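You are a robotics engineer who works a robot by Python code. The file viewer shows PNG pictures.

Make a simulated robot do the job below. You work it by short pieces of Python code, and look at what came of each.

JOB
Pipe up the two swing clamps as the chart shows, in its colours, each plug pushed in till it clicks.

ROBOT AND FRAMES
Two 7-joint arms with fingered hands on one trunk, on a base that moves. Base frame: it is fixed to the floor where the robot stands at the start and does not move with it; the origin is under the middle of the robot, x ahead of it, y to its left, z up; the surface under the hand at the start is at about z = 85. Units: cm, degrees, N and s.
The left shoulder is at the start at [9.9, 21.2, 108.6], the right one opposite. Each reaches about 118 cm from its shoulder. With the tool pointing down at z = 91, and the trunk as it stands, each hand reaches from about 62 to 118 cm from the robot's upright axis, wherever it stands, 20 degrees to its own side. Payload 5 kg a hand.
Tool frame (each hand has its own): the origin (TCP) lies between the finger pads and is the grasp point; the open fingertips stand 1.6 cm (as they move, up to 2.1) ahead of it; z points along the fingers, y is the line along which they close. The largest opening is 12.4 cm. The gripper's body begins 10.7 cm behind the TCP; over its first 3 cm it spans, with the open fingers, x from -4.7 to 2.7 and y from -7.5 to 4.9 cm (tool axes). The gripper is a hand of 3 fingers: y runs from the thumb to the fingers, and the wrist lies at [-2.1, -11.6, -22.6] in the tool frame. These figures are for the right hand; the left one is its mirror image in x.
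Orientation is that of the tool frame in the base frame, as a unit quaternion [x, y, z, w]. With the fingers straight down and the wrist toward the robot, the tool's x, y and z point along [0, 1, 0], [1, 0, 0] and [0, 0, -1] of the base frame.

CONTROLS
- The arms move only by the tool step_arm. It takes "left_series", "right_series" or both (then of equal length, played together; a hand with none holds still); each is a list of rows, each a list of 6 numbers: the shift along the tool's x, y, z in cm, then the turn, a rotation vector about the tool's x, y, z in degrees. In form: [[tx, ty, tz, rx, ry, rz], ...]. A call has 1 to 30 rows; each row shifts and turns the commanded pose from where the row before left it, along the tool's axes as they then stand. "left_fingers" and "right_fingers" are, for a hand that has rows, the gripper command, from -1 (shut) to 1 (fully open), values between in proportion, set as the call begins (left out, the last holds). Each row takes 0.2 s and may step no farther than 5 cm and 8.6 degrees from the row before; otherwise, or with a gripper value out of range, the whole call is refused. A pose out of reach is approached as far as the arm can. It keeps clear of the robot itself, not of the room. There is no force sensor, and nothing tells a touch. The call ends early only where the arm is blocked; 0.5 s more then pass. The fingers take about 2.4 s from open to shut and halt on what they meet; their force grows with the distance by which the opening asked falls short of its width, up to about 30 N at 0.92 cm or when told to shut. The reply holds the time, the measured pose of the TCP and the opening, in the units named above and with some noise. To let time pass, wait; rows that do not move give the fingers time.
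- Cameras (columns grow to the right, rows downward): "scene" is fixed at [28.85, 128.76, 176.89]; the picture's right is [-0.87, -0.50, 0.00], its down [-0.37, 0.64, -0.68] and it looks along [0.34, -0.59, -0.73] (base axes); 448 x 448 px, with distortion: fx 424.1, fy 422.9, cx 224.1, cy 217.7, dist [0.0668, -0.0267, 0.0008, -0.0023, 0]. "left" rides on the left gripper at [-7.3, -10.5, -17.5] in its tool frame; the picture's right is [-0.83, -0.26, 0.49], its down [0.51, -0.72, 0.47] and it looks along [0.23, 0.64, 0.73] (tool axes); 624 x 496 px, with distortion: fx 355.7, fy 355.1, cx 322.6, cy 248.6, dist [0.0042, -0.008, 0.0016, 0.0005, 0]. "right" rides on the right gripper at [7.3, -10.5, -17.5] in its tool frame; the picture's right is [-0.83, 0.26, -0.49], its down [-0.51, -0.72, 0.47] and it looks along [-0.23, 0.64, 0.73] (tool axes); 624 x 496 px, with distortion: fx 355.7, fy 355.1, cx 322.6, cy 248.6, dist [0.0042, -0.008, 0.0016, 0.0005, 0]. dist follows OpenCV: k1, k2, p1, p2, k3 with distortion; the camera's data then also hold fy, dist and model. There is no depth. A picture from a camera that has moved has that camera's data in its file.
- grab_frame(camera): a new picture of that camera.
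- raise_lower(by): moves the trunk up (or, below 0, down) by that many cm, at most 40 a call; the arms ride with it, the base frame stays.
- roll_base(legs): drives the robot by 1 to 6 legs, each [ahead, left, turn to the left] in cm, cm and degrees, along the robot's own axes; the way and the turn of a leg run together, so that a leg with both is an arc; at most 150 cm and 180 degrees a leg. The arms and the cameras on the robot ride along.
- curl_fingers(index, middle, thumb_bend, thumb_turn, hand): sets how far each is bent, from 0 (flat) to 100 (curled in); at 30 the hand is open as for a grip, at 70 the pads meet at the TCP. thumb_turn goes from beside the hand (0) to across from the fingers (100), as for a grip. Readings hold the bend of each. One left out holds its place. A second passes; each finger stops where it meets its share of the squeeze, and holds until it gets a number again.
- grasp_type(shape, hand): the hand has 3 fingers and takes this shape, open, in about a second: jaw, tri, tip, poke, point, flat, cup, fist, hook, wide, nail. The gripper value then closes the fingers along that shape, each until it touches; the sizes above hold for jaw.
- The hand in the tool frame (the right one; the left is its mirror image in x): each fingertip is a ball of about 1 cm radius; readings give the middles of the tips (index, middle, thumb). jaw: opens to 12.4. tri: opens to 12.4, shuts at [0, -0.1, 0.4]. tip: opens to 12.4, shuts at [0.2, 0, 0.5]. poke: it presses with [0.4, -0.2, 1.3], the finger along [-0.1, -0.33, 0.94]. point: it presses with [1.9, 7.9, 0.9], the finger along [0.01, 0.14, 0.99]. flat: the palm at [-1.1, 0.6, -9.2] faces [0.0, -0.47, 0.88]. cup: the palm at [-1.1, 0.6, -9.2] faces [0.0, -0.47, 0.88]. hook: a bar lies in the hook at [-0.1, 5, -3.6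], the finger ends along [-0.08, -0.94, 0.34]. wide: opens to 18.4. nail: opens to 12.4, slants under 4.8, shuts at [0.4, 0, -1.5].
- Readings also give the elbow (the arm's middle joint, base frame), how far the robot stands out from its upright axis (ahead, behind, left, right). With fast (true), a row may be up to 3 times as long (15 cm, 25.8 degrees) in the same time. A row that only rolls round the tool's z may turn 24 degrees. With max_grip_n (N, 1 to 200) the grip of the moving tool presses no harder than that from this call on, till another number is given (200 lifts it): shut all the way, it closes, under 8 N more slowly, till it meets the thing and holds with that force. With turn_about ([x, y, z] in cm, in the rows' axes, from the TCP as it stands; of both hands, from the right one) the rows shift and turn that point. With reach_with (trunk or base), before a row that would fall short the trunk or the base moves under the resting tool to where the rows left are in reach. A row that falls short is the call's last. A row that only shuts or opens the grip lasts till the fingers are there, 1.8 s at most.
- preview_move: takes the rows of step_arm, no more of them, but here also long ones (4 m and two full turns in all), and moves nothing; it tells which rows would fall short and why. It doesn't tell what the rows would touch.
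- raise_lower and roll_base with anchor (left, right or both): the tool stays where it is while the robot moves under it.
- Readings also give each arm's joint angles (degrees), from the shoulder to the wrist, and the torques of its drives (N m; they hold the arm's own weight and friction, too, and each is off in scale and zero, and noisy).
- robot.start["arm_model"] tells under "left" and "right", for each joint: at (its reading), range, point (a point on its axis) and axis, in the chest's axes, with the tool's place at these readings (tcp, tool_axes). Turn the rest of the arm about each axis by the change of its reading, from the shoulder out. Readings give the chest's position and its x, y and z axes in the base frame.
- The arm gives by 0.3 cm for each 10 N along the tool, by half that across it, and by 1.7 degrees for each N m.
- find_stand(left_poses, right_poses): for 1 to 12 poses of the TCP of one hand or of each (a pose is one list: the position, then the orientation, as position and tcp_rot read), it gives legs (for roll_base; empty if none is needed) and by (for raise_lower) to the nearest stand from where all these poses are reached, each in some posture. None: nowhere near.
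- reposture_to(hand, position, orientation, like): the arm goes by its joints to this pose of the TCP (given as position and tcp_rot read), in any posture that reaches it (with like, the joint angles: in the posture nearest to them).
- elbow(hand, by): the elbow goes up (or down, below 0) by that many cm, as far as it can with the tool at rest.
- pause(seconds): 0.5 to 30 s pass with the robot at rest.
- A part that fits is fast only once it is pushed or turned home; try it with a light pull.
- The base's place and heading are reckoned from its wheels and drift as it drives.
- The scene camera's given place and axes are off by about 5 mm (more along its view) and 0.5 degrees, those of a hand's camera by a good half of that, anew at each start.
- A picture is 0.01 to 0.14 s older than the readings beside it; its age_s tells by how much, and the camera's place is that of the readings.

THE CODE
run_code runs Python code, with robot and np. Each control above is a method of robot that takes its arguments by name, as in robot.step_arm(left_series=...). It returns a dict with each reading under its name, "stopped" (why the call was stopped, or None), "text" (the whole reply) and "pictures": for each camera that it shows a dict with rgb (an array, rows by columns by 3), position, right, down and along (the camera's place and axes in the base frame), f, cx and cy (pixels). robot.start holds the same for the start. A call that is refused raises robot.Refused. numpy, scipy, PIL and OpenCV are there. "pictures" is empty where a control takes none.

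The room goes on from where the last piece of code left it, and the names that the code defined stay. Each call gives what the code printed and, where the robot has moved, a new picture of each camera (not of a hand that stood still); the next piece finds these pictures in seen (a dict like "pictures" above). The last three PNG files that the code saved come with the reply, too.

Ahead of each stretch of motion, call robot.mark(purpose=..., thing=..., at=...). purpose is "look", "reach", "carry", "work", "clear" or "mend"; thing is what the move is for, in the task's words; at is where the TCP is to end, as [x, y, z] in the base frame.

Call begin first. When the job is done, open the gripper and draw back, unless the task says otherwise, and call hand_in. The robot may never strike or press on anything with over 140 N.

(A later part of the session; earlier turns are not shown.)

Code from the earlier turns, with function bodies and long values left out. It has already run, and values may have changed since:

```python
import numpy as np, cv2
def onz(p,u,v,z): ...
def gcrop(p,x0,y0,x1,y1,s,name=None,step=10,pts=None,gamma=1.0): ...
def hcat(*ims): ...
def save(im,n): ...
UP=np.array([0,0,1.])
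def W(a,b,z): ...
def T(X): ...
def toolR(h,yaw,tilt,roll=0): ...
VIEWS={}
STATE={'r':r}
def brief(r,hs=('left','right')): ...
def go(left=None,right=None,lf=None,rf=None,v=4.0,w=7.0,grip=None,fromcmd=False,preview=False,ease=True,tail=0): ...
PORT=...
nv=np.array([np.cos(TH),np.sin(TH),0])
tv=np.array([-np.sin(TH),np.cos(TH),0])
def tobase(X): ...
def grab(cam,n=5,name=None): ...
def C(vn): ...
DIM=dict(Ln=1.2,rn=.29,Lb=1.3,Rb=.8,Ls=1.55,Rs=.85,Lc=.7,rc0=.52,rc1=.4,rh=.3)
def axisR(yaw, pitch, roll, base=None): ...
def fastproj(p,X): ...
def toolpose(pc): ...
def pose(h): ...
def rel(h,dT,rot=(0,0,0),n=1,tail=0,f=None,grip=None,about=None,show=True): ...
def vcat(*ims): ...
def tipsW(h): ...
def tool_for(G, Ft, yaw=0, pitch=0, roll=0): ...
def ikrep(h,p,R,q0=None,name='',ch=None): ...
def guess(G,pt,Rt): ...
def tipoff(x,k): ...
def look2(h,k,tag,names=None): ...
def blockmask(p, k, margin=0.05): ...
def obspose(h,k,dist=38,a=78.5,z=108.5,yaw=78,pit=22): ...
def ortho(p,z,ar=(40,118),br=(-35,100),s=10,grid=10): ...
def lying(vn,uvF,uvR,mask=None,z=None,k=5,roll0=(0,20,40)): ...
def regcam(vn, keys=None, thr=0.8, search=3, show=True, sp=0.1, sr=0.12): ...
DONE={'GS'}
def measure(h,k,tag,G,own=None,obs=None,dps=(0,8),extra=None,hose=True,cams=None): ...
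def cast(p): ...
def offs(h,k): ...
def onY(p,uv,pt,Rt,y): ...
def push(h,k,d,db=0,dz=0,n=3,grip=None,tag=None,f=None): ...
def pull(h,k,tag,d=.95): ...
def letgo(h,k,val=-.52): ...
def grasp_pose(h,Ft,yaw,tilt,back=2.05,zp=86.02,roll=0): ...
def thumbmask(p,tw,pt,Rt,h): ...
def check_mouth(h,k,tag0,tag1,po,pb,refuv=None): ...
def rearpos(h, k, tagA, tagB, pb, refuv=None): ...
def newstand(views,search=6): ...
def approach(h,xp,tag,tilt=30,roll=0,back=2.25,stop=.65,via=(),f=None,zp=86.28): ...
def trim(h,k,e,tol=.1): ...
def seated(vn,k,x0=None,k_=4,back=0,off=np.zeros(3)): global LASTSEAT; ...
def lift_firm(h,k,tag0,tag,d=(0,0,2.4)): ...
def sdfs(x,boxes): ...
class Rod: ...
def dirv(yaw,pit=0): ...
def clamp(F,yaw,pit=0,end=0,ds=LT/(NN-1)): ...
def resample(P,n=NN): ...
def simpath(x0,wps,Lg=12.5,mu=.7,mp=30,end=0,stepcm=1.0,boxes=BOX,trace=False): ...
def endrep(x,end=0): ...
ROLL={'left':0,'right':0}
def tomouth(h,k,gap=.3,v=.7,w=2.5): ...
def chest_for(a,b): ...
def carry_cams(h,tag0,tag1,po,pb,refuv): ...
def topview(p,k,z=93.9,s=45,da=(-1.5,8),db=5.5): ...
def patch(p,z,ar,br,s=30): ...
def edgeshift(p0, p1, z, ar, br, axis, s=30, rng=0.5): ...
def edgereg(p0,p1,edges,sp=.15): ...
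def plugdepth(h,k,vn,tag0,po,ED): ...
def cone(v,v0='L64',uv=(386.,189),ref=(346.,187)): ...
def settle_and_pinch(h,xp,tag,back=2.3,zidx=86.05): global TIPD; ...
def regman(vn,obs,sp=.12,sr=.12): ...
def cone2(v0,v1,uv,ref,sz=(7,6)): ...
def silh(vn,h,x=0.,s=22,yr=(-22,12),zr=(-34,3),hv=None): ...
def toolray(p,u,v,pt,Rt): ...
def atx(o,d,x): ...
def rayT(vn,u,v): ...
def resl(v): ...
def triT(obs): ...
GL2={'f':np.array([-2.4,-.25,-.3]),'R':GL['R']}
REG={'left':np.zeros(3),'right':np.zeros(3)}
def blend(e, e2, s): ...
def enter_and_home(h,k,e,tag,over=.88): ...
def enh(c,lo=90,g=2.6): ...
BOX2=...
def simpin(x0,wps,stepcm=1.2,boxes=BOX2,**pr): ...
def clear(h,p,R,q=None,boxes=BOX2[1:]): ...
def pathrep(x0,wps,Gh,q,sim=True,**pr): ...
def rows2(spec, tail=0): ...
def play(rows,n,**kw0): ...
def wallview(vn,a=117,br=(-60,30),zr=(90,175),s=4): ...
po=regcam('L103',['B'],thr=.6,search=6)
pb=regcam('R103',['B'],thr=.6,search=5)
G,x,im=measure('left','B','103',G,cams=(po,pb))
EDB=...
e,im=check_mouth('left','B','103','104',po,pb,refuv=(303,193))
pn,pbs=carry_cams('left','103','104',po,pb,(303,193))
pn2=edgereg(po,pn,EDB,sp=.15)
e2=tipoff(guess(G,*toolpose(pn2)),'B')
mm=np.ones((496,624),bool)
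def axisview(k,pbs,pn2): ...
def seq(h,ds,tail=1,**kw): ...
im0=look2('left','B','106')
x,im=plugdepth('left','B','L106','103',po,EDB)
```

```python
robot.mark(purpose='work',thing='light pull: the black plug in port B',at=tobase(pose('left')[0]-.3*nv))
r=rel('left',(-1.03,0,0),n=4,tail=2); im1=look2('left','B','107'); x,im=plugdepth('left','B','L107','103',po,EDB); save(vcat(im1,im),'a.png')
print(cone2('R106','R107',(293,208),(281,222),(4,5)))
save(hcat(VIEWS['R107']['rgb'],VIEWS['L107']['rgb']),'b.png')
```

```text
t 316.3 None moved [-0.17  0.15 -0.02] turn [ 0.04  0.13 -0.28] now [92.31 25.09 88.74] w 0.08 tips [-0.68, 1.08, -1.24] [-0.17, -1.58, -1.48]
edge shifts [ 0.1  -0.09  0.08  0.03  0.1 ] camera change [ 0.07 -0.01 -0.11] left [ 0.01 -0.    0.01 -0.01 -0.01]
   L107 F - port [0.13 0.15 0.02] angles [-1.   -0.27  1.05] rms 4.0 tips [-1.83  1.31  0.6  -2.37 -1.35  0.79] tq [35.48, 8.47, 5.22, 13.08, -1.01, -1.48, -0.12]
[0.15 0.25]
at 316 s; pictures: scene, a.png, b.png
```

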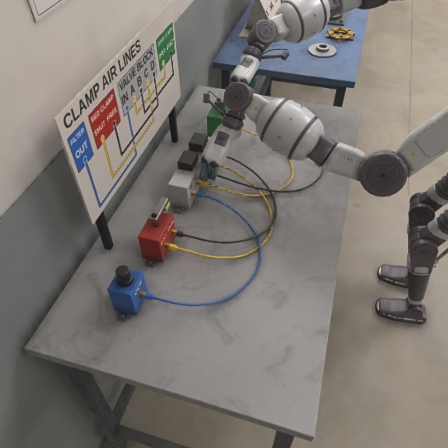

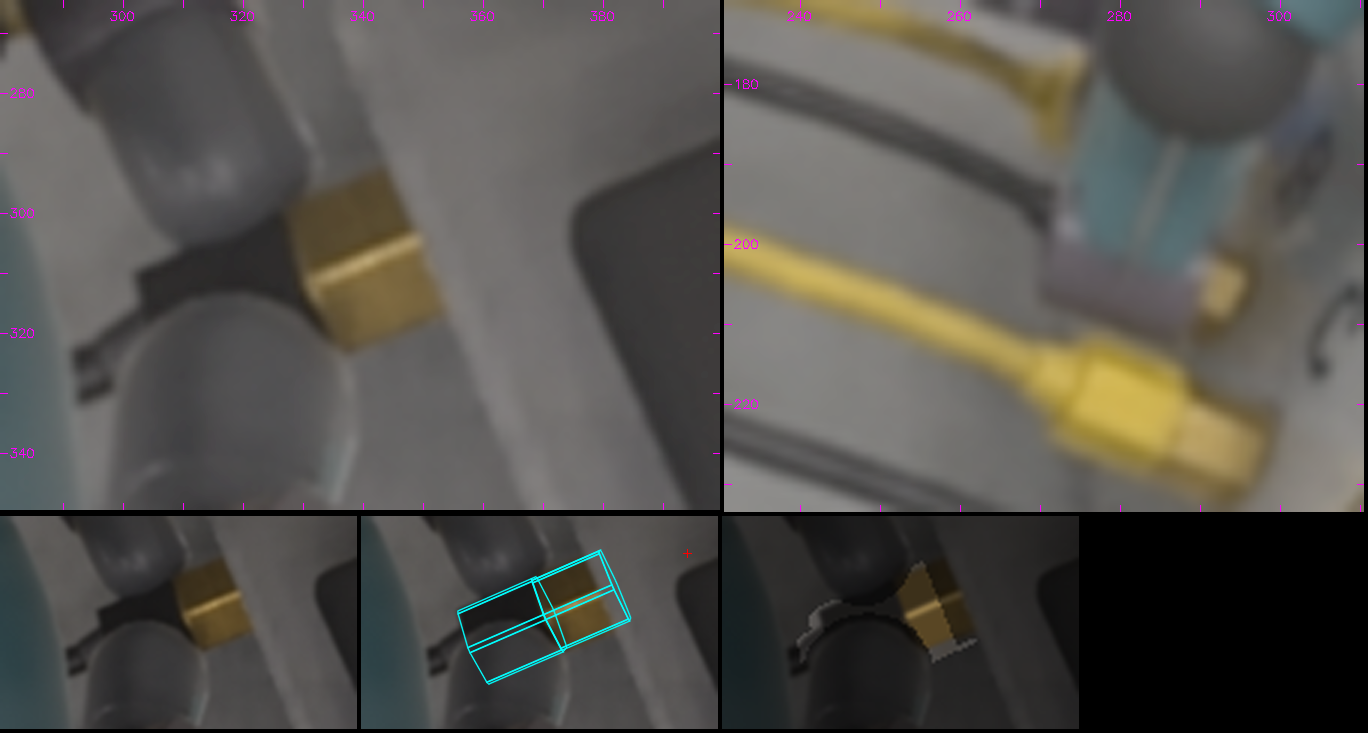

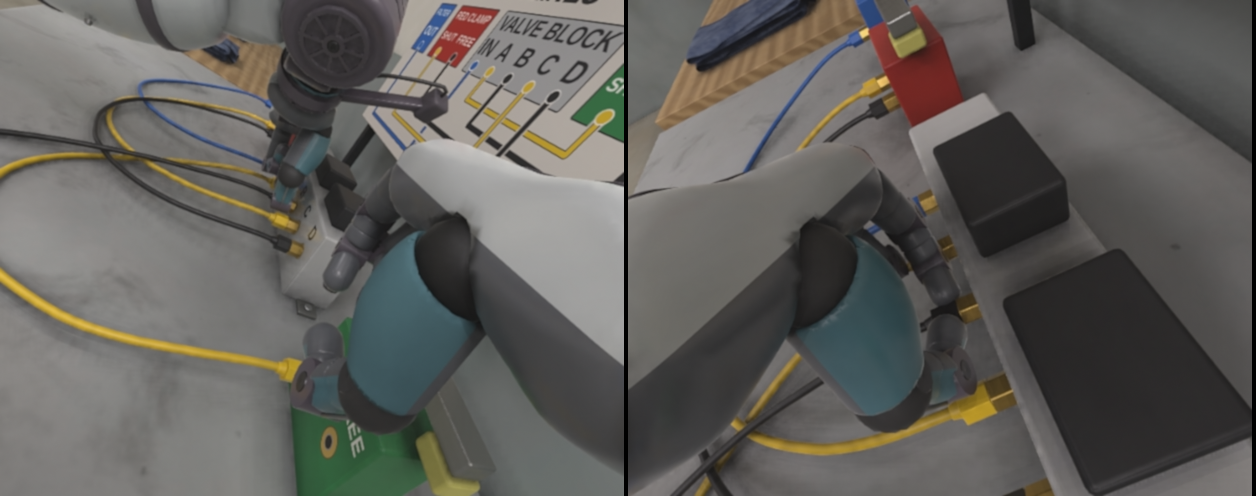

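```python
DONE.add('B'); w0=letgo('left','B',val=-.66); ROLL['left']=0
p0,R0=pose('left'); w0=(p0+W(-.3,0,3.2),R0)
wl=[w0,(W(88,20,99),toolR('left',-8,17)),(W(79,3,100),toolR('left',-32,26)),(W(72.5,-10,95),toolR('left',-52,30))]
wr=[obspose('right','GF',dist=41,a=80,yaw=76)]
q=None
for p,R in wl+[grasp_pose('left',(72,-13),-50,30,back=2.3,zp=86.28)]: q=ikrep('left',p,R,q)
rows,n=rows2({'left':(wl,3.5,7,0),'right':(wr,3.5,7,0)},tail=2)
rr=robot.preview_move(left_series=rows['left'],right_series=rows['right']); print(n,rr['text'])
if 'every row is in reach' in rr['text']:
    robot.mark(purpose='reach',thing='free plug of the second black hose',at=tobase(W(71,-12,85)))
    r=play(rows,n,left_fingers=-.52); brief(r)
    grab('left',6,'L108'); grab('right',6,'R108'); grab('scene',6,'S108')
    save(hcat(ortho(C('L108'),85.85,ar=(55,95),br=(-32,8),s=14),ortho(C('R108'),85.85,ar=(55,95),br=(-32,8),s=14),ortho(C('S108'),85.85,ar=(55,95),br=(-32,8),s=14)),'a.png')
```

```text
open 2.33
 [  50.   16.  -13.   80.  -16. -105.   91.] err 0.0 marg 10 elbow [ 43.  21. 100.] wrist [ 85.  14. 114.]
 [  44.    7.   -5.   97.  -28. -105.   77.] err 0.0 marg 10 elbow [41. 14. 96.] wrist [ 78.  10. 120.]
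 [  31.    4.  -14.  119.  -21. -100.   71.] err 0.0 marg 15 elbow [31. 10. 91.] wrist [ 63.  -1. 119.]
 [ 26.  14. -31. 124.  -9. -91.  80.] err 0.0 marg 20 elbow [27. 18. 90.] wrist [ 55.  -7. 113.]
 [ 19.  13. -34. 117. -16. -80.  86.] err 0.0 marg 27 elbow [21. 17. 89.] wrist [ 54.  -9. 103.]
18 every row is in reach
left fingertips at the last pose, as now bent (base frame): [[74.0, 8.0, 96.2], [69.6, 8.3, 99.1], [71.1, 4.9, 96.4]]
right fingertips at the last pose, as now bent (base frame): [[95.7, -9.5, 98.2], [97.3, -13.5, 101.2], [95.8, -13.7, 96.7]]
t 322.7 stopped None base [12.86, -10.86, 12.8]
  left T [ 72.33 -11.35  94.77] w 3.05 tips [[-0.36, 2.5, -1.56], [1.17, -0.38, -5.63], [-0.37, -2.59, -1.75]] q [33.3, 23.1, -40.5, 123.7, -3.3, -91.5, 92.8] elb [31. 24. 94.]
  right T [ 90.83 -33.56  96.08] w 2.45 tips [[0.32, 2.2, -1.39], [-1.22, -0.43, -5.7], [0.24, -2.23, -1.56]] q [78.9, 43.1, -75.2, 66.6, 132.9, -54.3, -78.5] elb [ 46. -65. 120.]
at 323 s; pictures: scene, right, left, a.png
```

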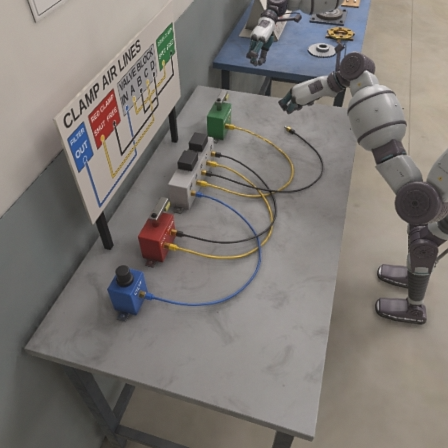

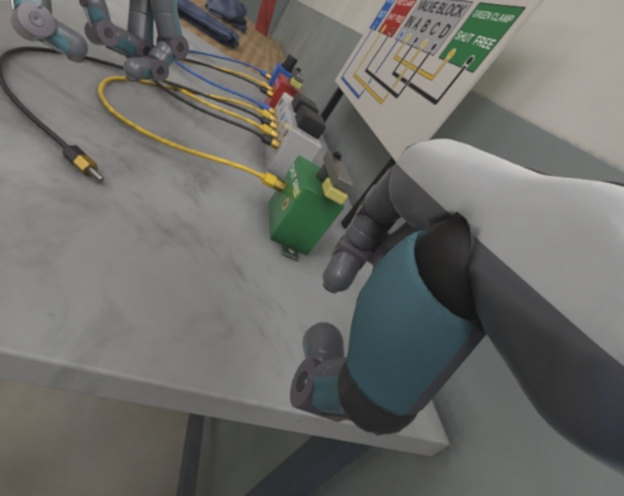

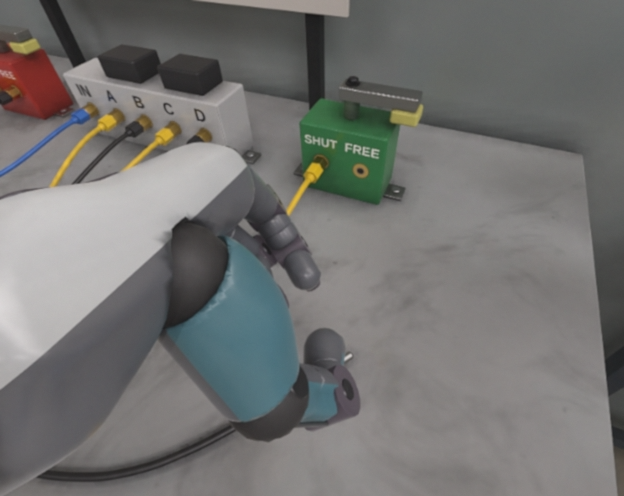

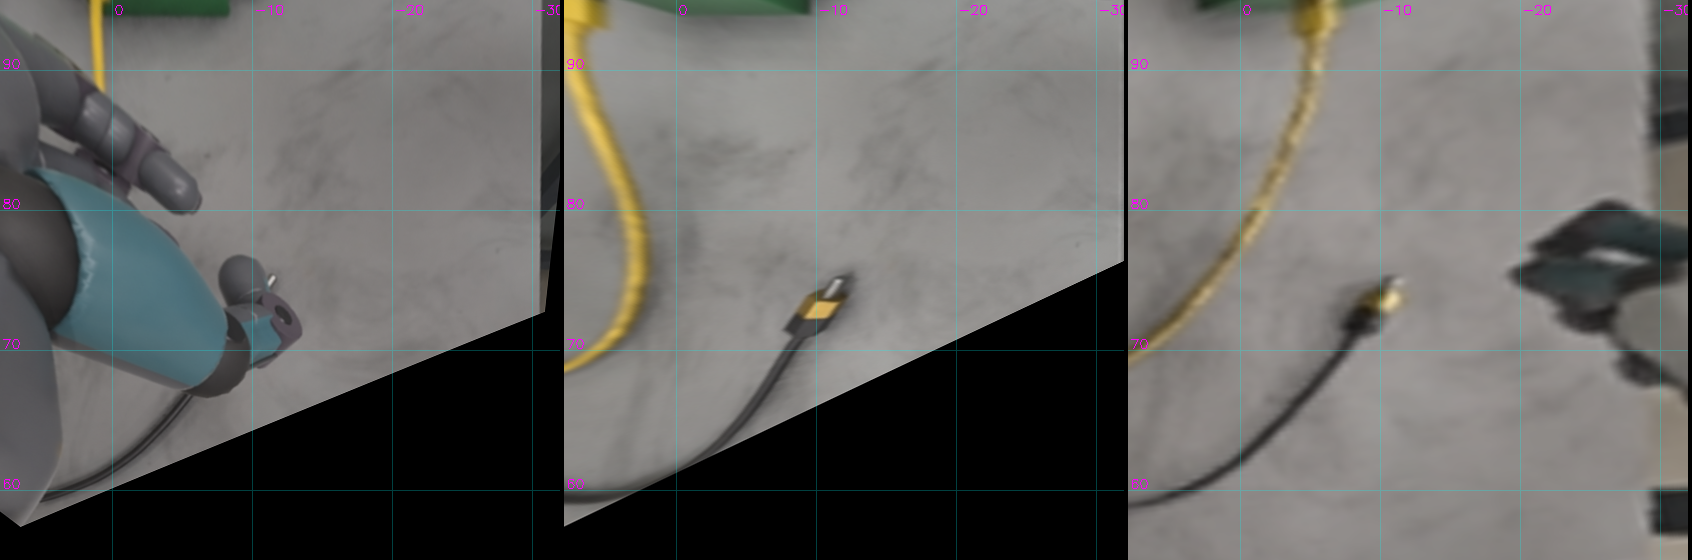

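```python
import inspect
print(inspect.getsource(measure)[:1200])
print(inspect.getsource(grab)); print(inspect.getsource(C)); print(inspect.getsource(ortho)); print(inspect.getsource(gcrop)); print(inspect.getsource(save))
print(GL2, ROLL, REG, {k:T(v) for k,v in PORT.items()}, DIM)
print(T(pose('left')[0]), T(pose('right')[0]))
save(VIEWS['L108']['rgb'],'a.png'); save(VIEWS['R108']['rgb'],'b.png'); save(VIEWS['S108']['rgb'],'c.png')
```

```text
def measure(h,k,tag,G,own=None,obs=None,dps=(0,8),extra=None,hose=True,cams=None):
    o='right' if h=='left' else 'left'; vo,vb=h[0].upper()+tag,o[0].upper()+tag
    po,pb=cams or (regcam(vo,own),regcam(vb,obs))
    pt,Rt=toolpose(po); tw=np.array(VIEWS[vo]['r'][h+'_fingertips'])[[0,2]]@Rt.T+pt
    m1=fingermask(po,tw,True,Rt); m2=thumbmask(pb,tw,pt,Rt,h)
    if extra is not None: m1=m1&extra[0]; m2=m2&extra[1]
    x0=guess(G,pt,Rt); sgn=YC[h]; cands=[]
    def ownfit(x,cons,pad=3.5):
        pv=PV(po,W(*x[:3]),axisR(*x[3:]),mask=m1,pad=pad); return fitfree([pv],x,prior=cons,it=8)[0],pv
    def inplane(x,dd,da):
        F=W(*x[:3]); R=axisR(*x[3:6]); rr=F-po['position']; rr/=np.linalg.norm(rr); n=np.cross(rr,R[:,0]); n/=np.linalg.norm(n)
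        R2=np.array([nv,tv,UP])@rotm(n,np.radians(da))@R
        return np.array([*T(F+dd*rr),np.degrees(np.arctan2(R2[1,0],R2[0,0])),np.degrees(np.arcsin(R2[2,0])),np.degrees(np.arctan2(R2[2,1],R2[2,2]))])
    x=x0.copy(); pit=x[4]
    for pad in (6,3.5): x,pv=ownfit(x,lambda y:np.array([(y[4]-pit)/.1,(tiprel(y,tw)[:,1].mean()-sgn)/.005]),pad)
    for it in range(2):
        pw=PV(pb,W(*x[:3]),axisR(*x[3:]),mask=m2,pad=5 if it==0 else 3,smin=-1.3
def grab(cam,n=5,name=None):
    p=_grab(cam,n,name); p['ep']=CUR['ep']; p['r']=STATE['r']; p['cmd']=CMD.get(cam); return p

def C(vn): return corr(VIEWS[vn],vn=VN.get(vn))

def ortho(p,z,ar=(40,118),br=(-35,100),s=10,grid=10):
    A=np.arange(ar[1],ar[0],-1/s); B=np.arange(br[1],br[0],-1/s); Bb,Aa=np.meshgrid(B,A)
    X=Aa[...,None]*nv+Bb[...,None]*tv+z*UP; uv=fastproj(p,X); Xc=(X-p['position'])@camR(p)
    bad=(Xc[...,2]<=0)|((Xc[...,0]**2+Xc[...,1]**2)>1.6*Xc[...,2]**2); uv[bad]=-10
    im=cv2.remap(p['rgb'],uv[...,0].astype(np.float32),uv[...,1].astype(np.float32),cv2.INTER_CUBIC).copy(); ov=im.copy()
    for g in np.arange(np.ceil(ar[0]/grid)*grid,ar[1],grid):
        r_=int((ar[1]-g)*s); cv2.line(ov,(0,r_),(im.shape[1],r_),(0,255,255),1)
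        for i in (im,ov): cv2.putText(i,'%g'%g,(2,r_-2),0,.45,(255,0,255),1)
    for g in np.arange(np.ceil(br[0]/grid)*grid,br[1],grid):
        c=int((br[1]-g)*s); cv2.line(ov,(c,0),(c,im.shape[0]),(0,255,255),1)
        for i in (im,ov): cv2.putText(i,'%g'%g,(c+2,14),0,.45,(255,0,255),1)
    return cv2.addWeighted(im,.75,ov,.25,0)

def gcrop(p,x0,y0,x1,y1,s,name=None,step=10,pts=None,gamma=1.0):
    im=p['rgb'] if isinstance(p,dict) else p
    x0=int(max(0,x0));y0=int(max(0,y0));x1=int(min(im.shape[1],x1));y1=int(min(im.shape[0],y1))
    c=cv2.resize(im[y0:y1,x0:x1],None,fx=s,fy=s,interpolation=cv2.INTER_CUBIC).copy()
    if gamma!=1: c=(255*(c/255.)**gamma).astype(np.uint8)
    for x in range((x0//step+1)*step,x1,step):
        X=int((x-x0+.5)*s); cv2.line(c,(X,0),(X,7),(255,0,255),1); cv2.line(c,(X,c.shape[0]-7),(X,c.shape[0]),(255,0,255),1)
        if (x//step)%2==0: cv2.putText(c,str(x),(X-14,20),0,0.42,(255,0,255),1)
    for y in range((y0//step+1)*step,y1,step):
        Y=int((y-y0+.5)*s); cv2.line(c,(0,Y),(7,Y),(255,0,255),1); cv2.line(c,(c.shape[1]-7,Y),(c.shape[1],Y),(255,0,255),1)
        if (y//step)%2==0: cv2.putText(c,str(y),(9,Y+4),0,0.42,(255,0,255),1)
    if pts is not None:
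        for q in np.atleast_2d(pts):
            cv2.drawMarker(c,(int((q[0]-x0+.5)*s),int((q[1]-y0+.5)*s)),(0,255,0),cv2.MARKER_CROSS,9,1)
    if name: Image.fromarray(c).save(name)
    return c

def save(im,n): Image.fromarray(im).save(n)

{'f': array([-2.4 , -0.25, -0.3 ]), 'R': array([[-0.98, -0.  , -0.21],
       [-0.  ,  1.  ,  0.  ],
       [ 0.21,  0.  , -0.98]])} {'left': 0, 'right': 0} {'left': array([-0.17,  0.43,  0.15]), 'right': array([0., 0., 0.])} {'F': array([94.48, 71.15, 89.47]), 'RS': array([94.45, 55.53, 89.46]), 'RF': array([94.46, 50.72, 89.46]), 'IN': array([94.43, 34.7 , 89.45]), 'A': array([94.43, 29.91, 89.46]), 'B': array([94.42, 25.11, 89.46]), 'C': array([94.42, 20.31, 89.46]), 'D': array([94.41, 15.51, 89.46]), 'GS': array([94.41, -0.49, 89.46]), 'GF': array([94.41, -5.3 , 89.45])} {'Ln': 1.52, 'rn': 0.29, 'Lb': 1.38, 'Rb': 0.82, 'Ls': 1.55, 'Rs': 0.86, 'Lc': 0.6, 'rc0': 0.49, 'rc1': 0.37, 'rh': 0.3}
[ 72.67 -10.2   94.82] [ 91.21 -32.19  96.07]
at 323 s; pictures: a.png, b.png, c.png
```

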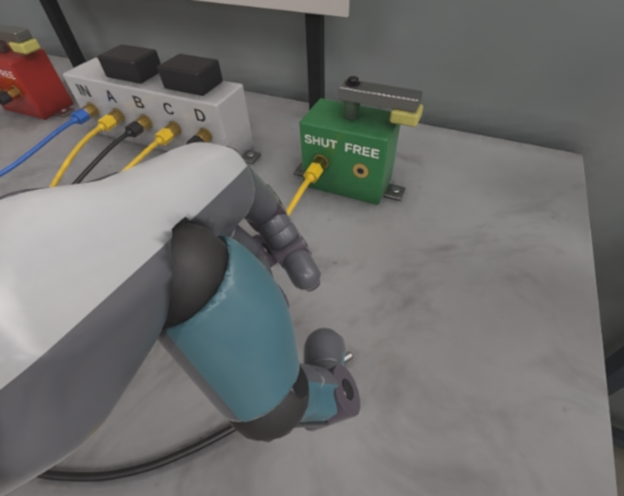

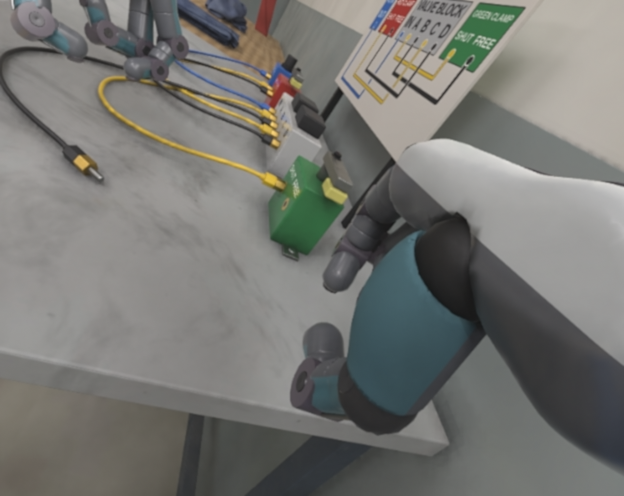

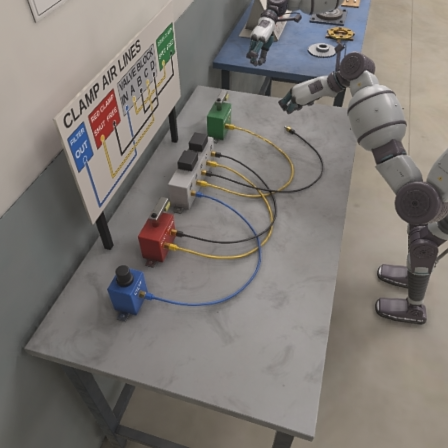

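```python
xp,im=lying('R108',(90,168),(67,150),roll0=(0,30),z=85.85)
pl=C('L108'); 
tip=W(*xp[:3])+1.52*axisR(*xp[3:])[:,0]
print('tip',T(tip),'in left',fastproj(pl,tip), 'left tip read', T(onz(pl,352,355,85.85)))
ps=C('S108'); ax=axisR(*xp[3:])[:,0]
pts=np.array([W(*xp[:3])+s*ax for s in (1.52,0,-1.38,-2.93)])
u=fastproj(ps,pts[1])
a=gcrop(ps,u[0]-20,u[1]-15,u[0]+20,u[1]+15,14,pts=fastproj(ps,pts))
b=gcrop(pl,325,335,375,375,10,pts=fastproj(pl,pts))
save(vcat(im,hcat(a,b)),'a.png')
for tilt in (30,26):
    pg,Rg=grasp_pose('left',xp[:2],xp[3],tilt,back=2.25,zp=86.28,roll=0); ikrep('left',pg,Rg,name='tilt %d'%tilt); print(T(pg))
```

```text
R108 lying [ 73.93 -10.95  85.85 -35.35   0.    57.29] rms 5.2
tip [ 75.17 -11.83  85.85] in left [353.76 356.72] left tip read [ 75.26 -11.65  85.85]
tilt 30 [ 19.   6. -31. 114. -28. -86.  92.] err 0.0 marg 29 elbow [21. 11. 88.] wrist [ 55. -12. 103.]
[72.54 -9.84 84.76]
tilt 26 [ 23.  10. -36. 113. -24. -92.  95.] err 0.0 marg 23 elbow [24. 14. 89.] wrist [ 56. -12. 104.]
[72.45 -9.78 84.73]
at 323 s; pictures: a.png
```

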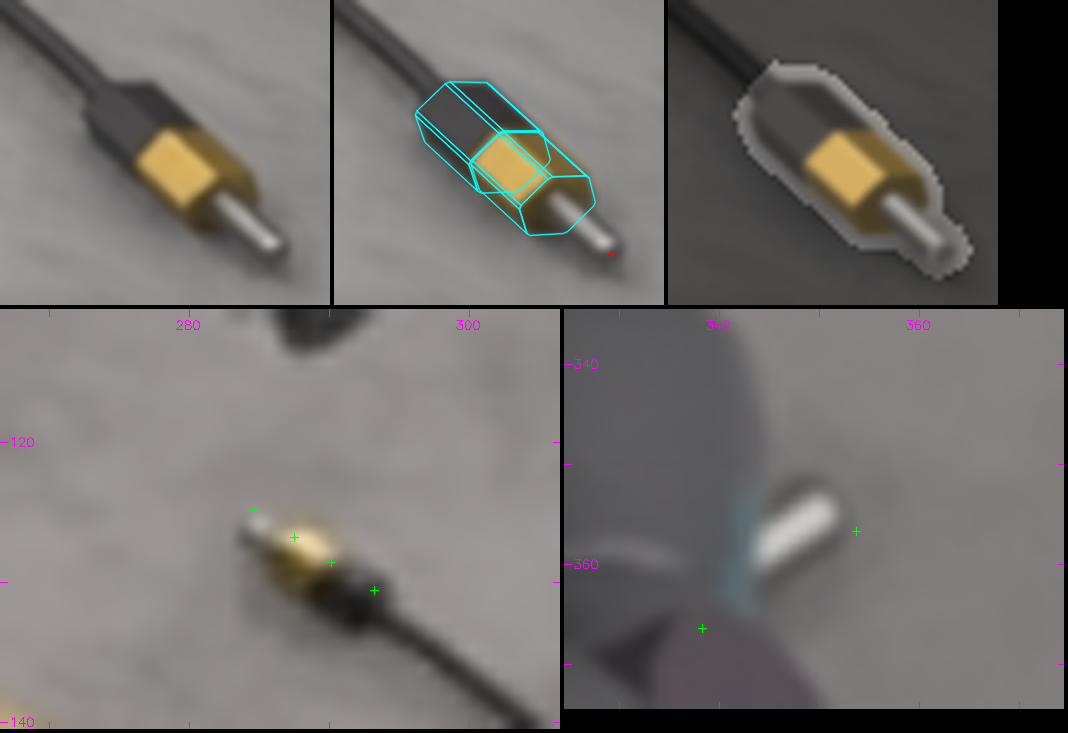

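```python
t=T(onz(pl,351.2,354.3,85.85)); print(t)
xp[:2]+=t[:2]-T(tip)[:2]; print(xp)
pg,Rg=grasp_pose('left',xp[:2],xp[3],30,back=2.25,zp=86.28,roll=0)
robot.mark(purpose='reach',thing='free plug of the second black hose',at=tobase(pg))
xp,im=approach('left',xp,'109',tilt=30,roll=0,stop=.9)
save(im,'a.png'); print(T(tipsW('left')))
```

```text
[ 75.29 -11.57  85.85]
[ 74.05 -10.69  85.85 -35.35   0.    57.29]
left 9 rows; off [-0.14  0.23 -0.22] [0.18 0.48 0.14]
t 324.6 stopped None base [12.86, -10.86, 12.8]
  left T [ 72.2  -10.66  85.45] w 3.05 tips [[-0.36, 2.5, -1.56], [1.17, -0.38, -5.63], [-0.37, -2.59, -1.75]] q [28.4, 18.3, -43.8, 114.6, -18.3, -93.1, 106.8] elb [28. 20. 91.]
L109 plug [ 73.86 -10.61  85.85 -35.45   0.    61.46] rms 3.8 tips [-2.29  2.75  1.13 -2.35 -2.34  1.3 ]
[[ 73.59  -7.05  86.98]
 [ 70.58 -11.16  87.15]]
at 325 s; pictures: scene, left, a.png
```

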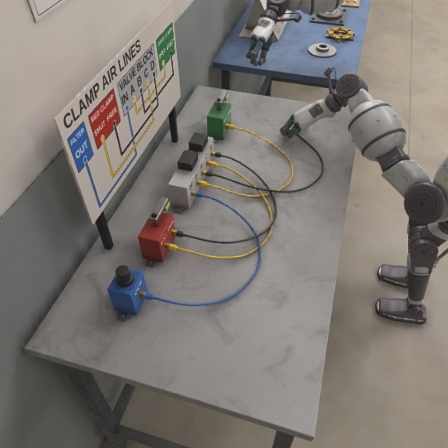

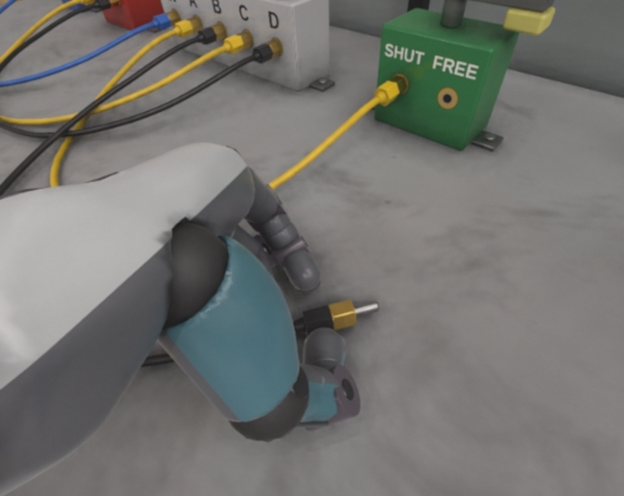

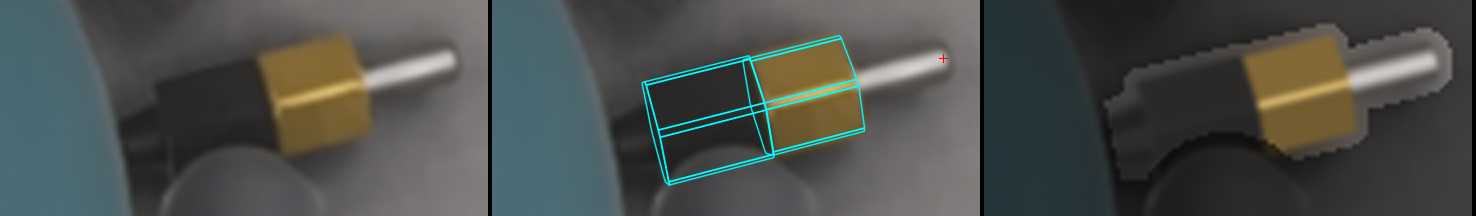

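```python
xq,im=settle_and_pinch('left',xp,'110',back=2.3,zidx=86.05)
save(im,'a.png')
```

```text
move [-0.14 -0.23 -0.93]
t 325.4 None moved [-0.08 -0.27 -0.72] turn [ 0.01 -0.04 -0.02] now [72.44 -9.63 84.72] w 3.05 tips [-0.36, 2.5, -1.56] [-0.37, -2.59, -1.75]
[[ 73.51  -7.32  86.26]
 [ 70.5  -11.43  86.42]] [21.76, -0.12, 6.15, 15.0, -1.71, 0.74, 0.29]
L110a plug [ 73.94 -10.57  85.85 -35.17   0.    60.16] rms 3.8 tips [-2.22  2.41  0.41 -2.31 -2.68  0.57]
t 327.7 stopped None base [12.86, -10.86, 12.8]
  left T [ 72.16 -10.92  84.65] w 0.85 tips [[-0.58, 1.16, -1.39], [1.22, -0.49, -7.0], [-0.27, -1.75, -1.67]] q [28.0, 18.1, -44.1, 113.9, -18.9, -92.4, 107.2] elb [27. 20. 91.]
L110 plug [ 73.6  -11.    85.85 -39.43   0.    61.96] rms 4.7 tips [-2.09  1.47  0.4  -2.28 -1.46  0.49]
tip distance 2.94
at 328 s; pictures: scene, left, a.png
```

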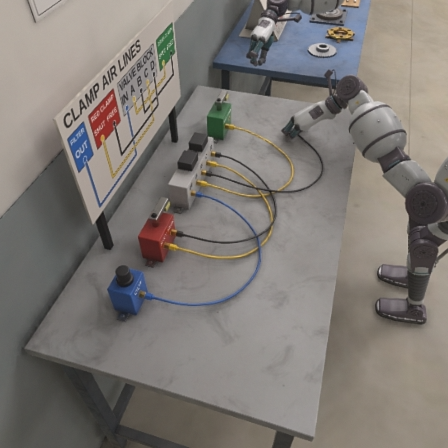

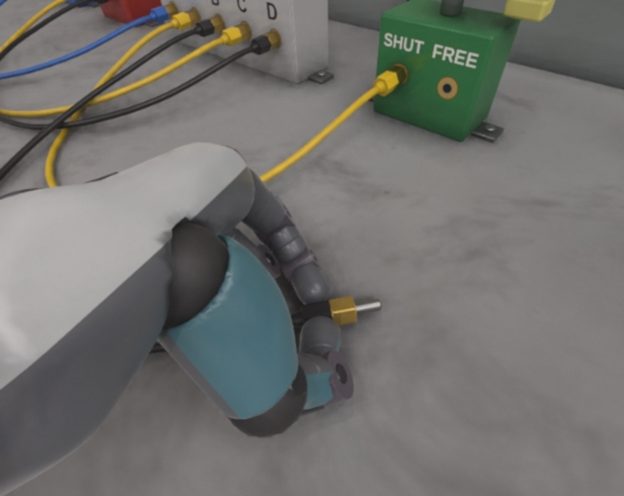

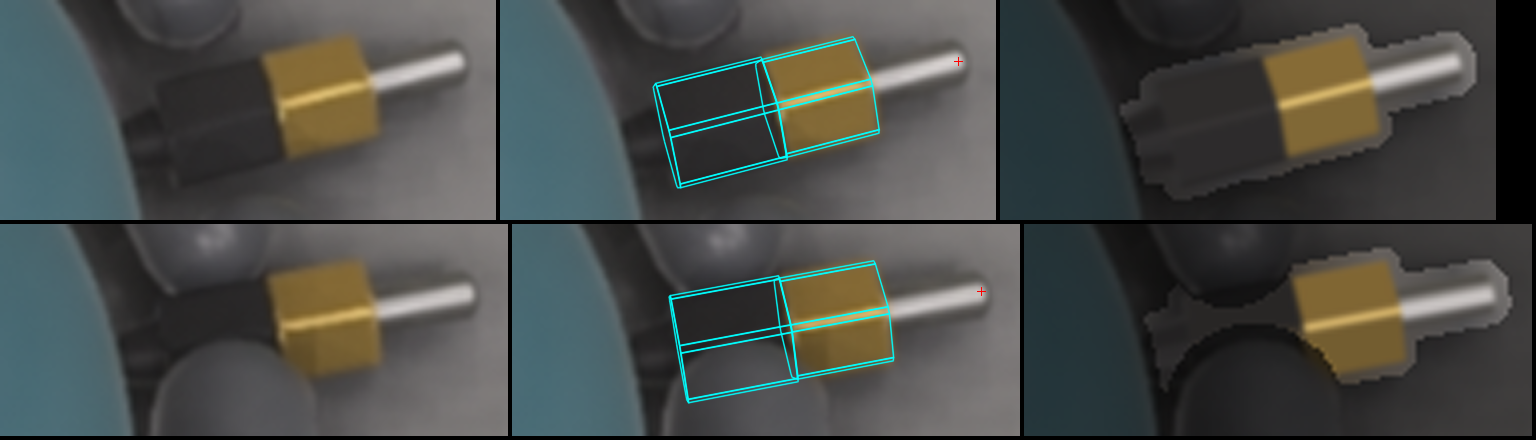

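```python
im=lift_firm('left','GF','110','111'); save(im,'a.png')
G=GL2; ROLL['left']=4; REG['left']=W(-.2,.3,.05)
X=T(PORT['GF']-REG['left'])
for nm,(Ft,yw) in {'mid':((82,-8.5,90.3),-18),'pre':((X[0]-4.5,X[1],X[2]),0),'in':((X[0],X[1],X[2]),0)}.items():
    p_,R_=tool_for(G,Ft,yw,0,ROLL['left']); ikrep('left',p_,R_,name=nm); print(T(p_))
pt,Rt=pose('left'); print(guess(G,pt,Rt))
```

```text
t 328.8 None moved [ 0.1  -0.11  2.31] turn [-0.01  0.01 -0.1 ] now [72.5  -9.71 87.06] w 0.69 tips [-0.58, 1.16, -1.39] [-0.31, -1.85, -1.55]
t 329.6 stopped None base [12.86, -10.86, 12.8]
  left T [ 72.08 -10.91  86.97] w 0.67 tips [[-0.58, 1.16, -1.39], [1.24, -0.25, -7.01], [-0.47, -1.68, -1.57]] q [29.1, 18.0, -43.7, 115.9, -18.0, -95.0, 106.0] elb [28. 20. 91.]
mid [  34.   -9.  -23.   96.  -44. -106.   83.] err 0.0 marg 9 elbow [33. -1. 92.] wrist [ 70. -18. 110.]
[79.92 -7.5  89.53]
pre [  46.  -12.  -18.   75.  -45. -109.   99.] err 0.0 marg 6 elbow [41. -3. 98.] wrist [ 81. -18. 109.]
[87.83 -5.3  88.64]
in [  53.   -9.  -21.   65.  -38. -108.  104.] err 0.0 marg 7 elbow [ 46.  -1. 101.] wrist [ 86. -18. 109.]
[92.33 -5.3  88.64]
[ 73.91 -11.06  88.54 -35.24  17.71   0.02]
at 330 s; pictures: scene, left, a.png
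```

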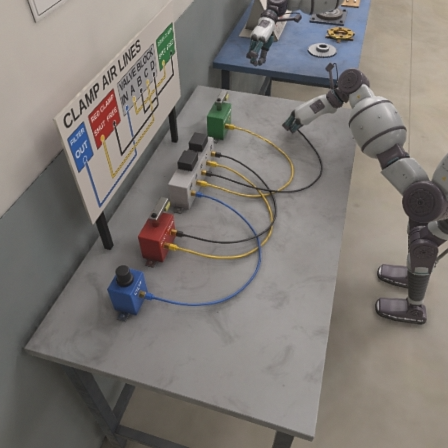

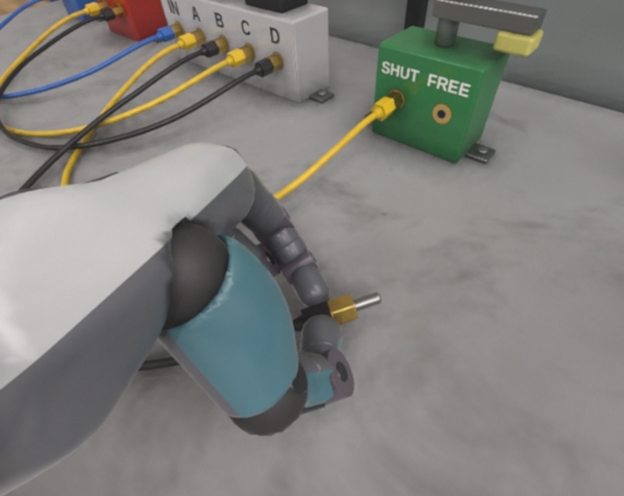

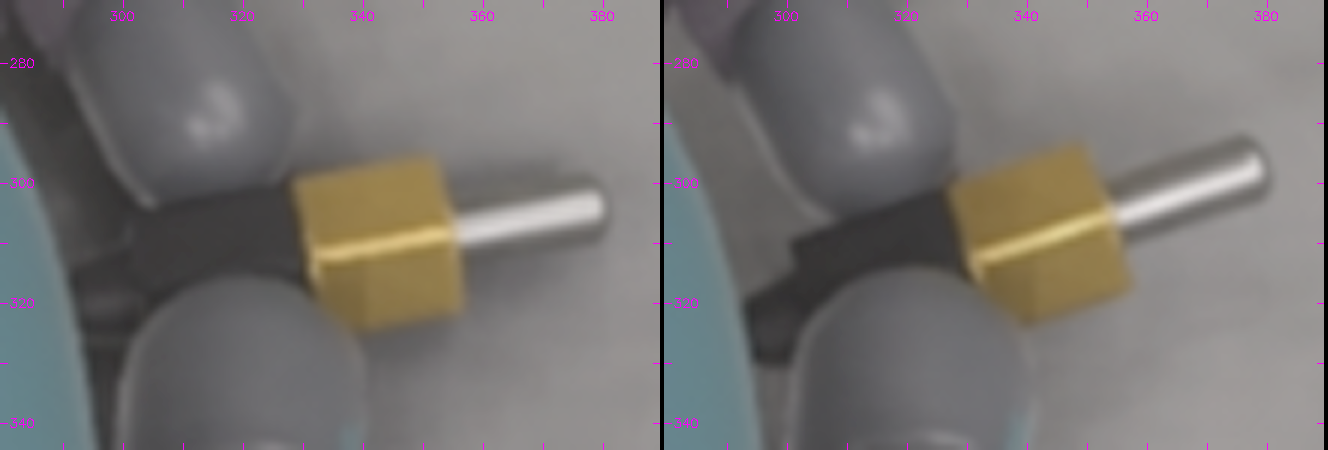

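```python
wps=[tool_for(G,(81,-9.0,90.2),-20,8,2),tool_for(G,(86.5,-6.2,89.9),-6,2,4),tool_for(G,(X[0]-4.5,X[1],X[2]),0,0,4)]
pin=tool_for(G,(X[0]+.9,X[1],X[2]),0,0,4)
for w_ in wps+[pin]: print(T(w_[0]),clear('left',*w_))
rr=go(left=wps+[pin],v=2.5,preview=True)
print(BOX2)
```

```text
[79.07 -8.   89.11] clear 12.4 (box 3, ball 6)
[84.28 -5.66 89.05] clear 8.2 (box 3, ball 5)
[87.83 -5.3  88.64] clear 5.1 (box 3, ball 5)
[93.23 -5.3  88.64] clear -0.3 (box 3, ball 5)
11 rows every row is in reach
left fingertips at the last pose, as now bent (base frame): [[91.8, 16.7, 90.2], [89.4, 14.3, 95.2], [92.3, 13.9, 90.2]]
[((49.5, -30.3, 70), (114.8, 89.3, 85.1)), ((94.5, 12.6, 80), (100.4, 37.6, 93.95)), ((94.5, 48.2, 80), (100.4, 58, 93.95)), ((94.5, -7.8, 80), (100.4, 2.1, 93.95)), ((95.6, 15.4, 90), (99.9, 34.5, 97.3)), ((96.2, 45.7, 94.9), (98.5, 54.3, 98.3)), ((96.2, -10.2, 94.9), (98.5, -1.5, 98.3)), ((109, 2, 100), (110, 62, 135)), ((117, -100, 0), (130, 200, 200)), ((109.9, 6.4, 80), (111.8, 8.3, 100)), ((96.2, -10.1, 80), (98.6, -7, 85.6)), ((110, -300, 160.5), (118, -26, 250))]
at 330 s; pictures: scene
```

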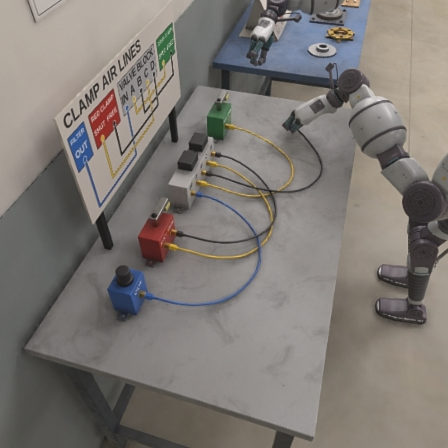

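```python
r=go(left=wps,v=2.5,tail=3); brief(r,['left'])
im=look2('left','GF','112'); save(im,'a.png'); save(VIEWS['R112']['rgb'],'b.png')
```

```text
left 12 rows; off [-0.18  0.24  0.02] [-0.26 -0.09  0.13]
t 332.2 stopped None base [12.86, -10.86, 12.8]
  left T [87.53 -6.44 88.67] w 0.54 tips [[-0.58, 1.16, -1.39], [1.19, -0.33, -7.09], [-0.47, -1.68, -1.57]] q [49.3, -3.9, -28.6, 75.6, -31.0, -114.9, 106.8] elb [43.  2. 98.]
at 332 s; pictures: scene, left, a.png, b.png
```

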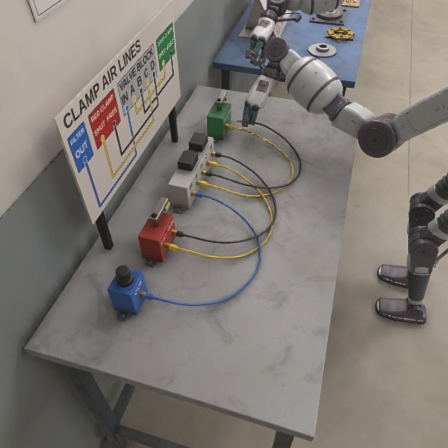

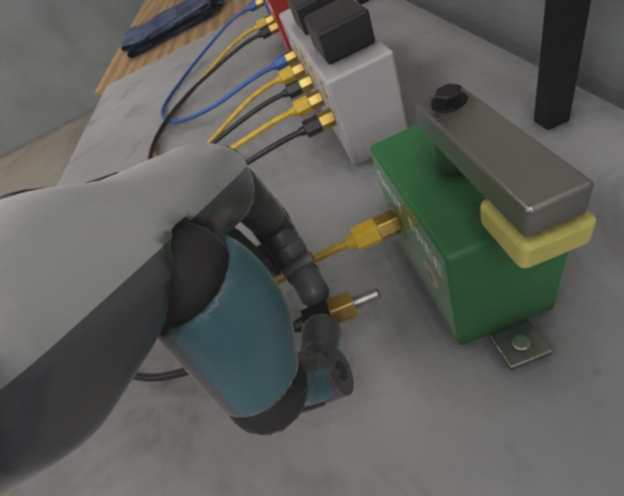

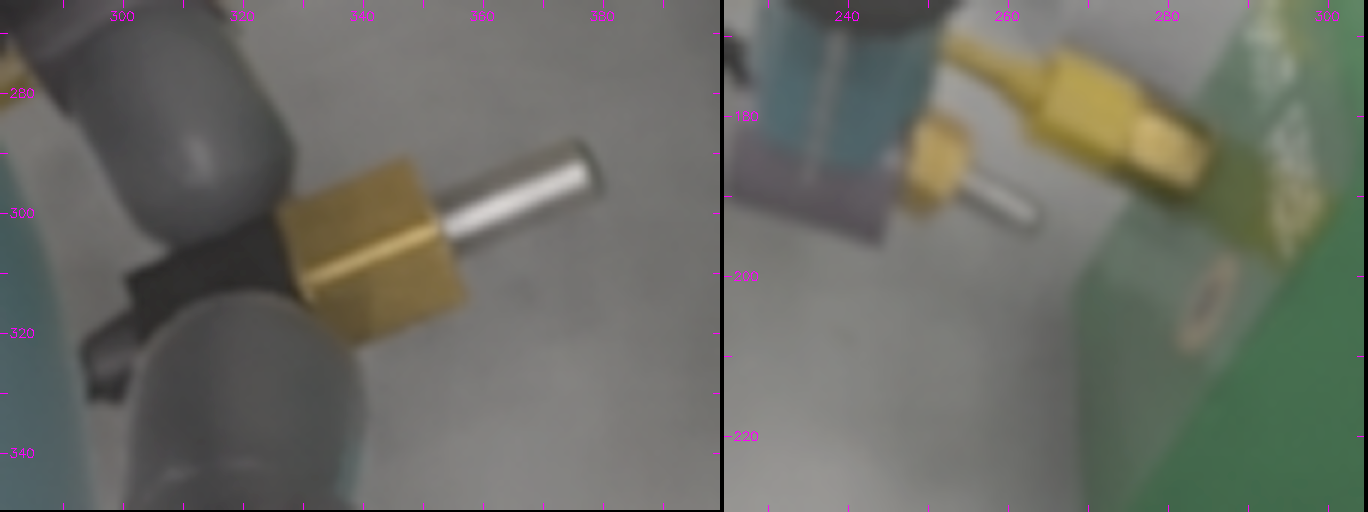

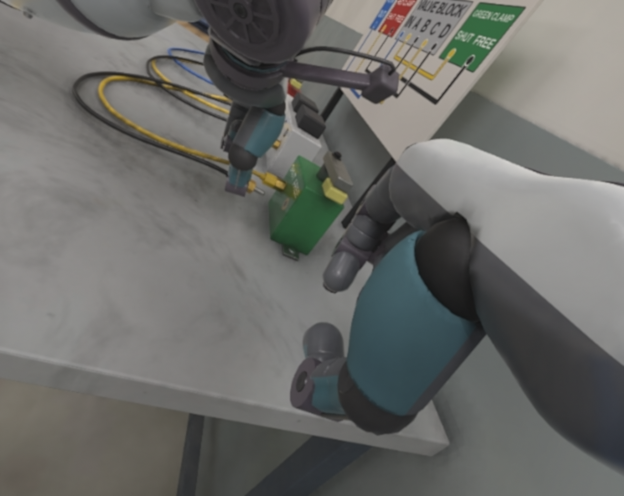

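```python
po=regcam('L112',['GF'],thr=.6,search=6); pb=regcam('R112',['GF'],thr=.6,search=5)
save(axisview('GF',pb,po),'a.png')
print(VIEWS['L112'].get('ob'),VIEWS['R112'].get('ob'))
u=fastproj(po,PORT['GF']); v=fastproj(pb,PORT['GF']); print(u,v)
save(hcat(enh(gcrop(po,u[0]-18,u[1]-22,u[0]+18,u[1]+22,16,step=2,pts=u),70,2.2),enh(gcrop(pb,v[0]-11,v[1]-11,v[0]+11,v[1]+11,32,step=1,pts=v),90,3)),'b.png')
save(topview(po,'GF',db=8),'c.png')
```

```text
L112 ports [('GF', np.float64(0.74))] shift [2.93 5.1 ] left 0.22 [-0.06  0.28  0.08  0.07  0.02  0.02]
R112 no ports
[('GF', array([430.17, 274.01]), np.float64(0.7374414394439682))] None
[430.   273.79] [285.46 201.82]
at 332 s; pictures: a.png, b.png, c.png
```

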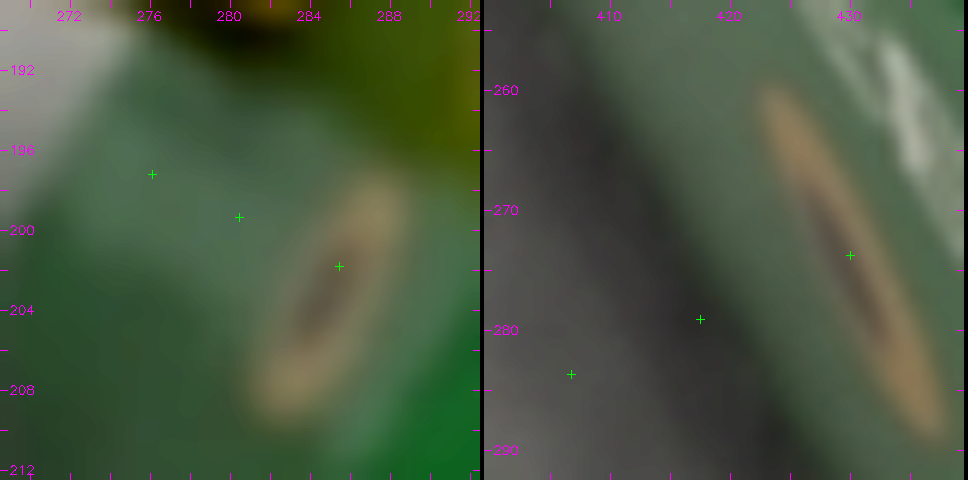

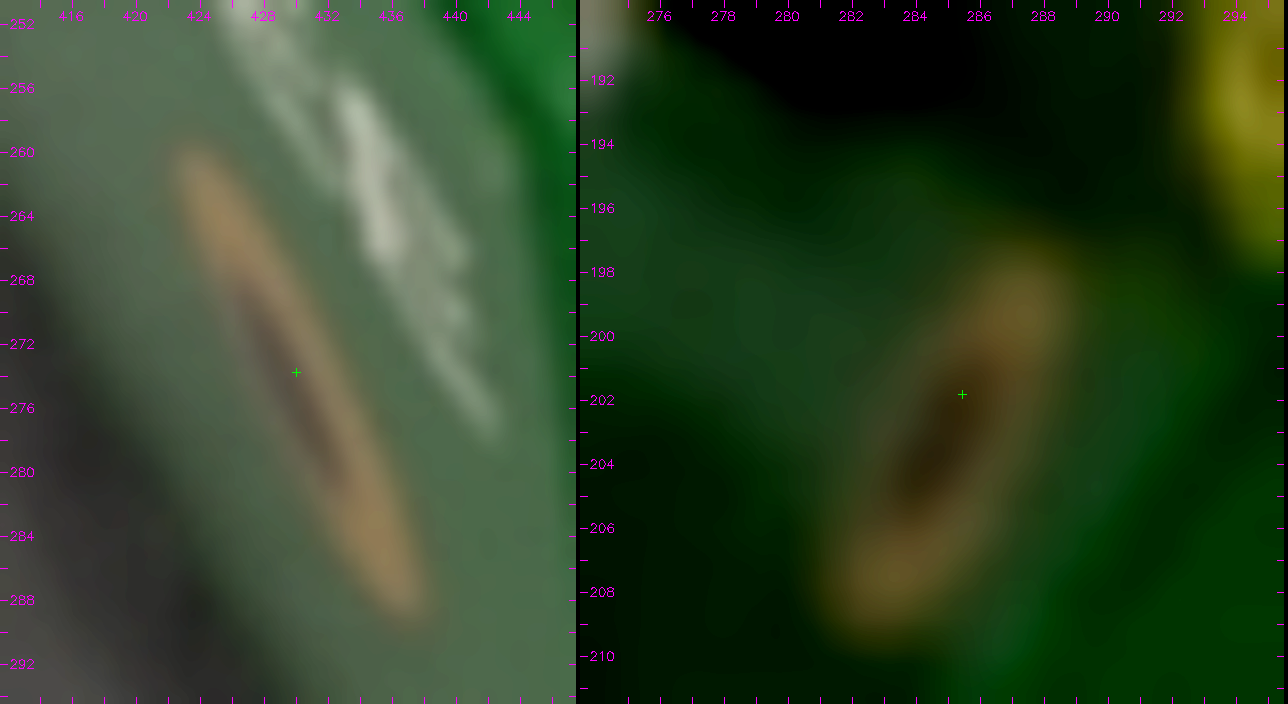

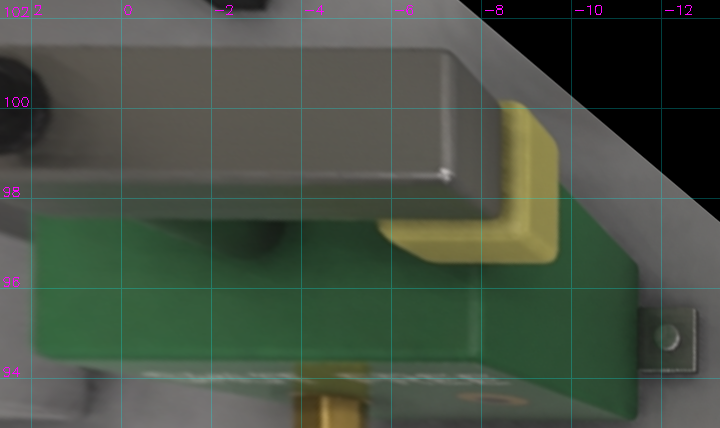

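```python
def ringfit2(p,X,uv0,ro=.91,ri=.36,th=.06,half=None):
    ang=np.linspace(0,2*np.pi,60,endpoint=False); c=fastproj(p,X)
    circ=lambda r,d:fastproj(p,X+d*nv+r*(np.cos(ang)[:,None]*tv+np.sin(ang)[:,None]*UP))-c
    o_=np.r_[circ(ro,0),circ(ro,th)]; hw=np.ceil(np.abs(o_).max(0)+4).astype(int); x0,y0=np.round(uv0).astype(int)-hw
    im=p['rgb'][y0:y0+2*hw[1]+1,x0:x0+2*hw[0]+1].astype(float); S=8; Hh,Ww=im.shape[:2]
    def rend(P,uv,sig):
        m=np.zeros((Hh*S,Ww*S),np.uint8); q=((P+uv-[x0,y0]+.5)*S-.5); hull=cv2.convexHull(np.round(q*16).astype(np.int32)); cv2.fillConvexPoly(m,hull,255,cv2.LINE_AA,4)
        return cv2.GaussianBlur(m.astype(np.float32)/255,(0,0),sig*S).reshape(Hh,S,Ww,S).mean((1,3))
    mask=cv2.dilate((rend(o_,np.array(uv0),.5)>.05).astype(np.uint8),np.ones((3,3),np.uint8))>0
    yy,xx=np.mgrid[:Hh,:Ww]
    def res(v):
        A=np.stack([np.ones((Hh,Ww)),xx/Ww,yy/Hh,rend(np.r_[circ(v[3],0),circ(v[3],th)],v[:2],v[2]),rend(circ(v[4],0),v[:2],v[2])],-1)[mask]; y=im[mask]
        return (y-A@np.linalg.lstsq(A,y,rcond=None)[0]).ravel()
    v=np.array([*uv0,.9,ro,ri],float); st=np.array([.15,.15,.08,.03,.03])
    for it in range(12):
        r0=res(v); J=np.stack([(res(v+e*st)-res(v-e*st))/2 for e in np.eye(5)],1); v=v-np.clip(np.linalg.lstsq(J,r0,rcond=None)[0],-3,3)*st*.8
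    print('ring',v,'rms %.2f'%np.sqrt((res(v)**2).mean())); return v[:2]
for th in (.03,.08):
    uo=ringfit2(po,PORT['GF'],(429.8,274.6),th=th); ub=ringfit2(pb,PORT['GF'],(284.8,203.2),th=th)
```

```text
ring [429.63 274.55   0.96   0.89   0.43] rms 1.74
ring [285.32 203.39   1.53   0.69   0.59] rms 3.73
ring [429.26 274.72   1.03   0.88   0.42] rms 1.85
ring [284.98 203.25   1.17   0.77   0.5 ] rms 3.77
at 332 s; pictures: none, as the robot has not moved
```

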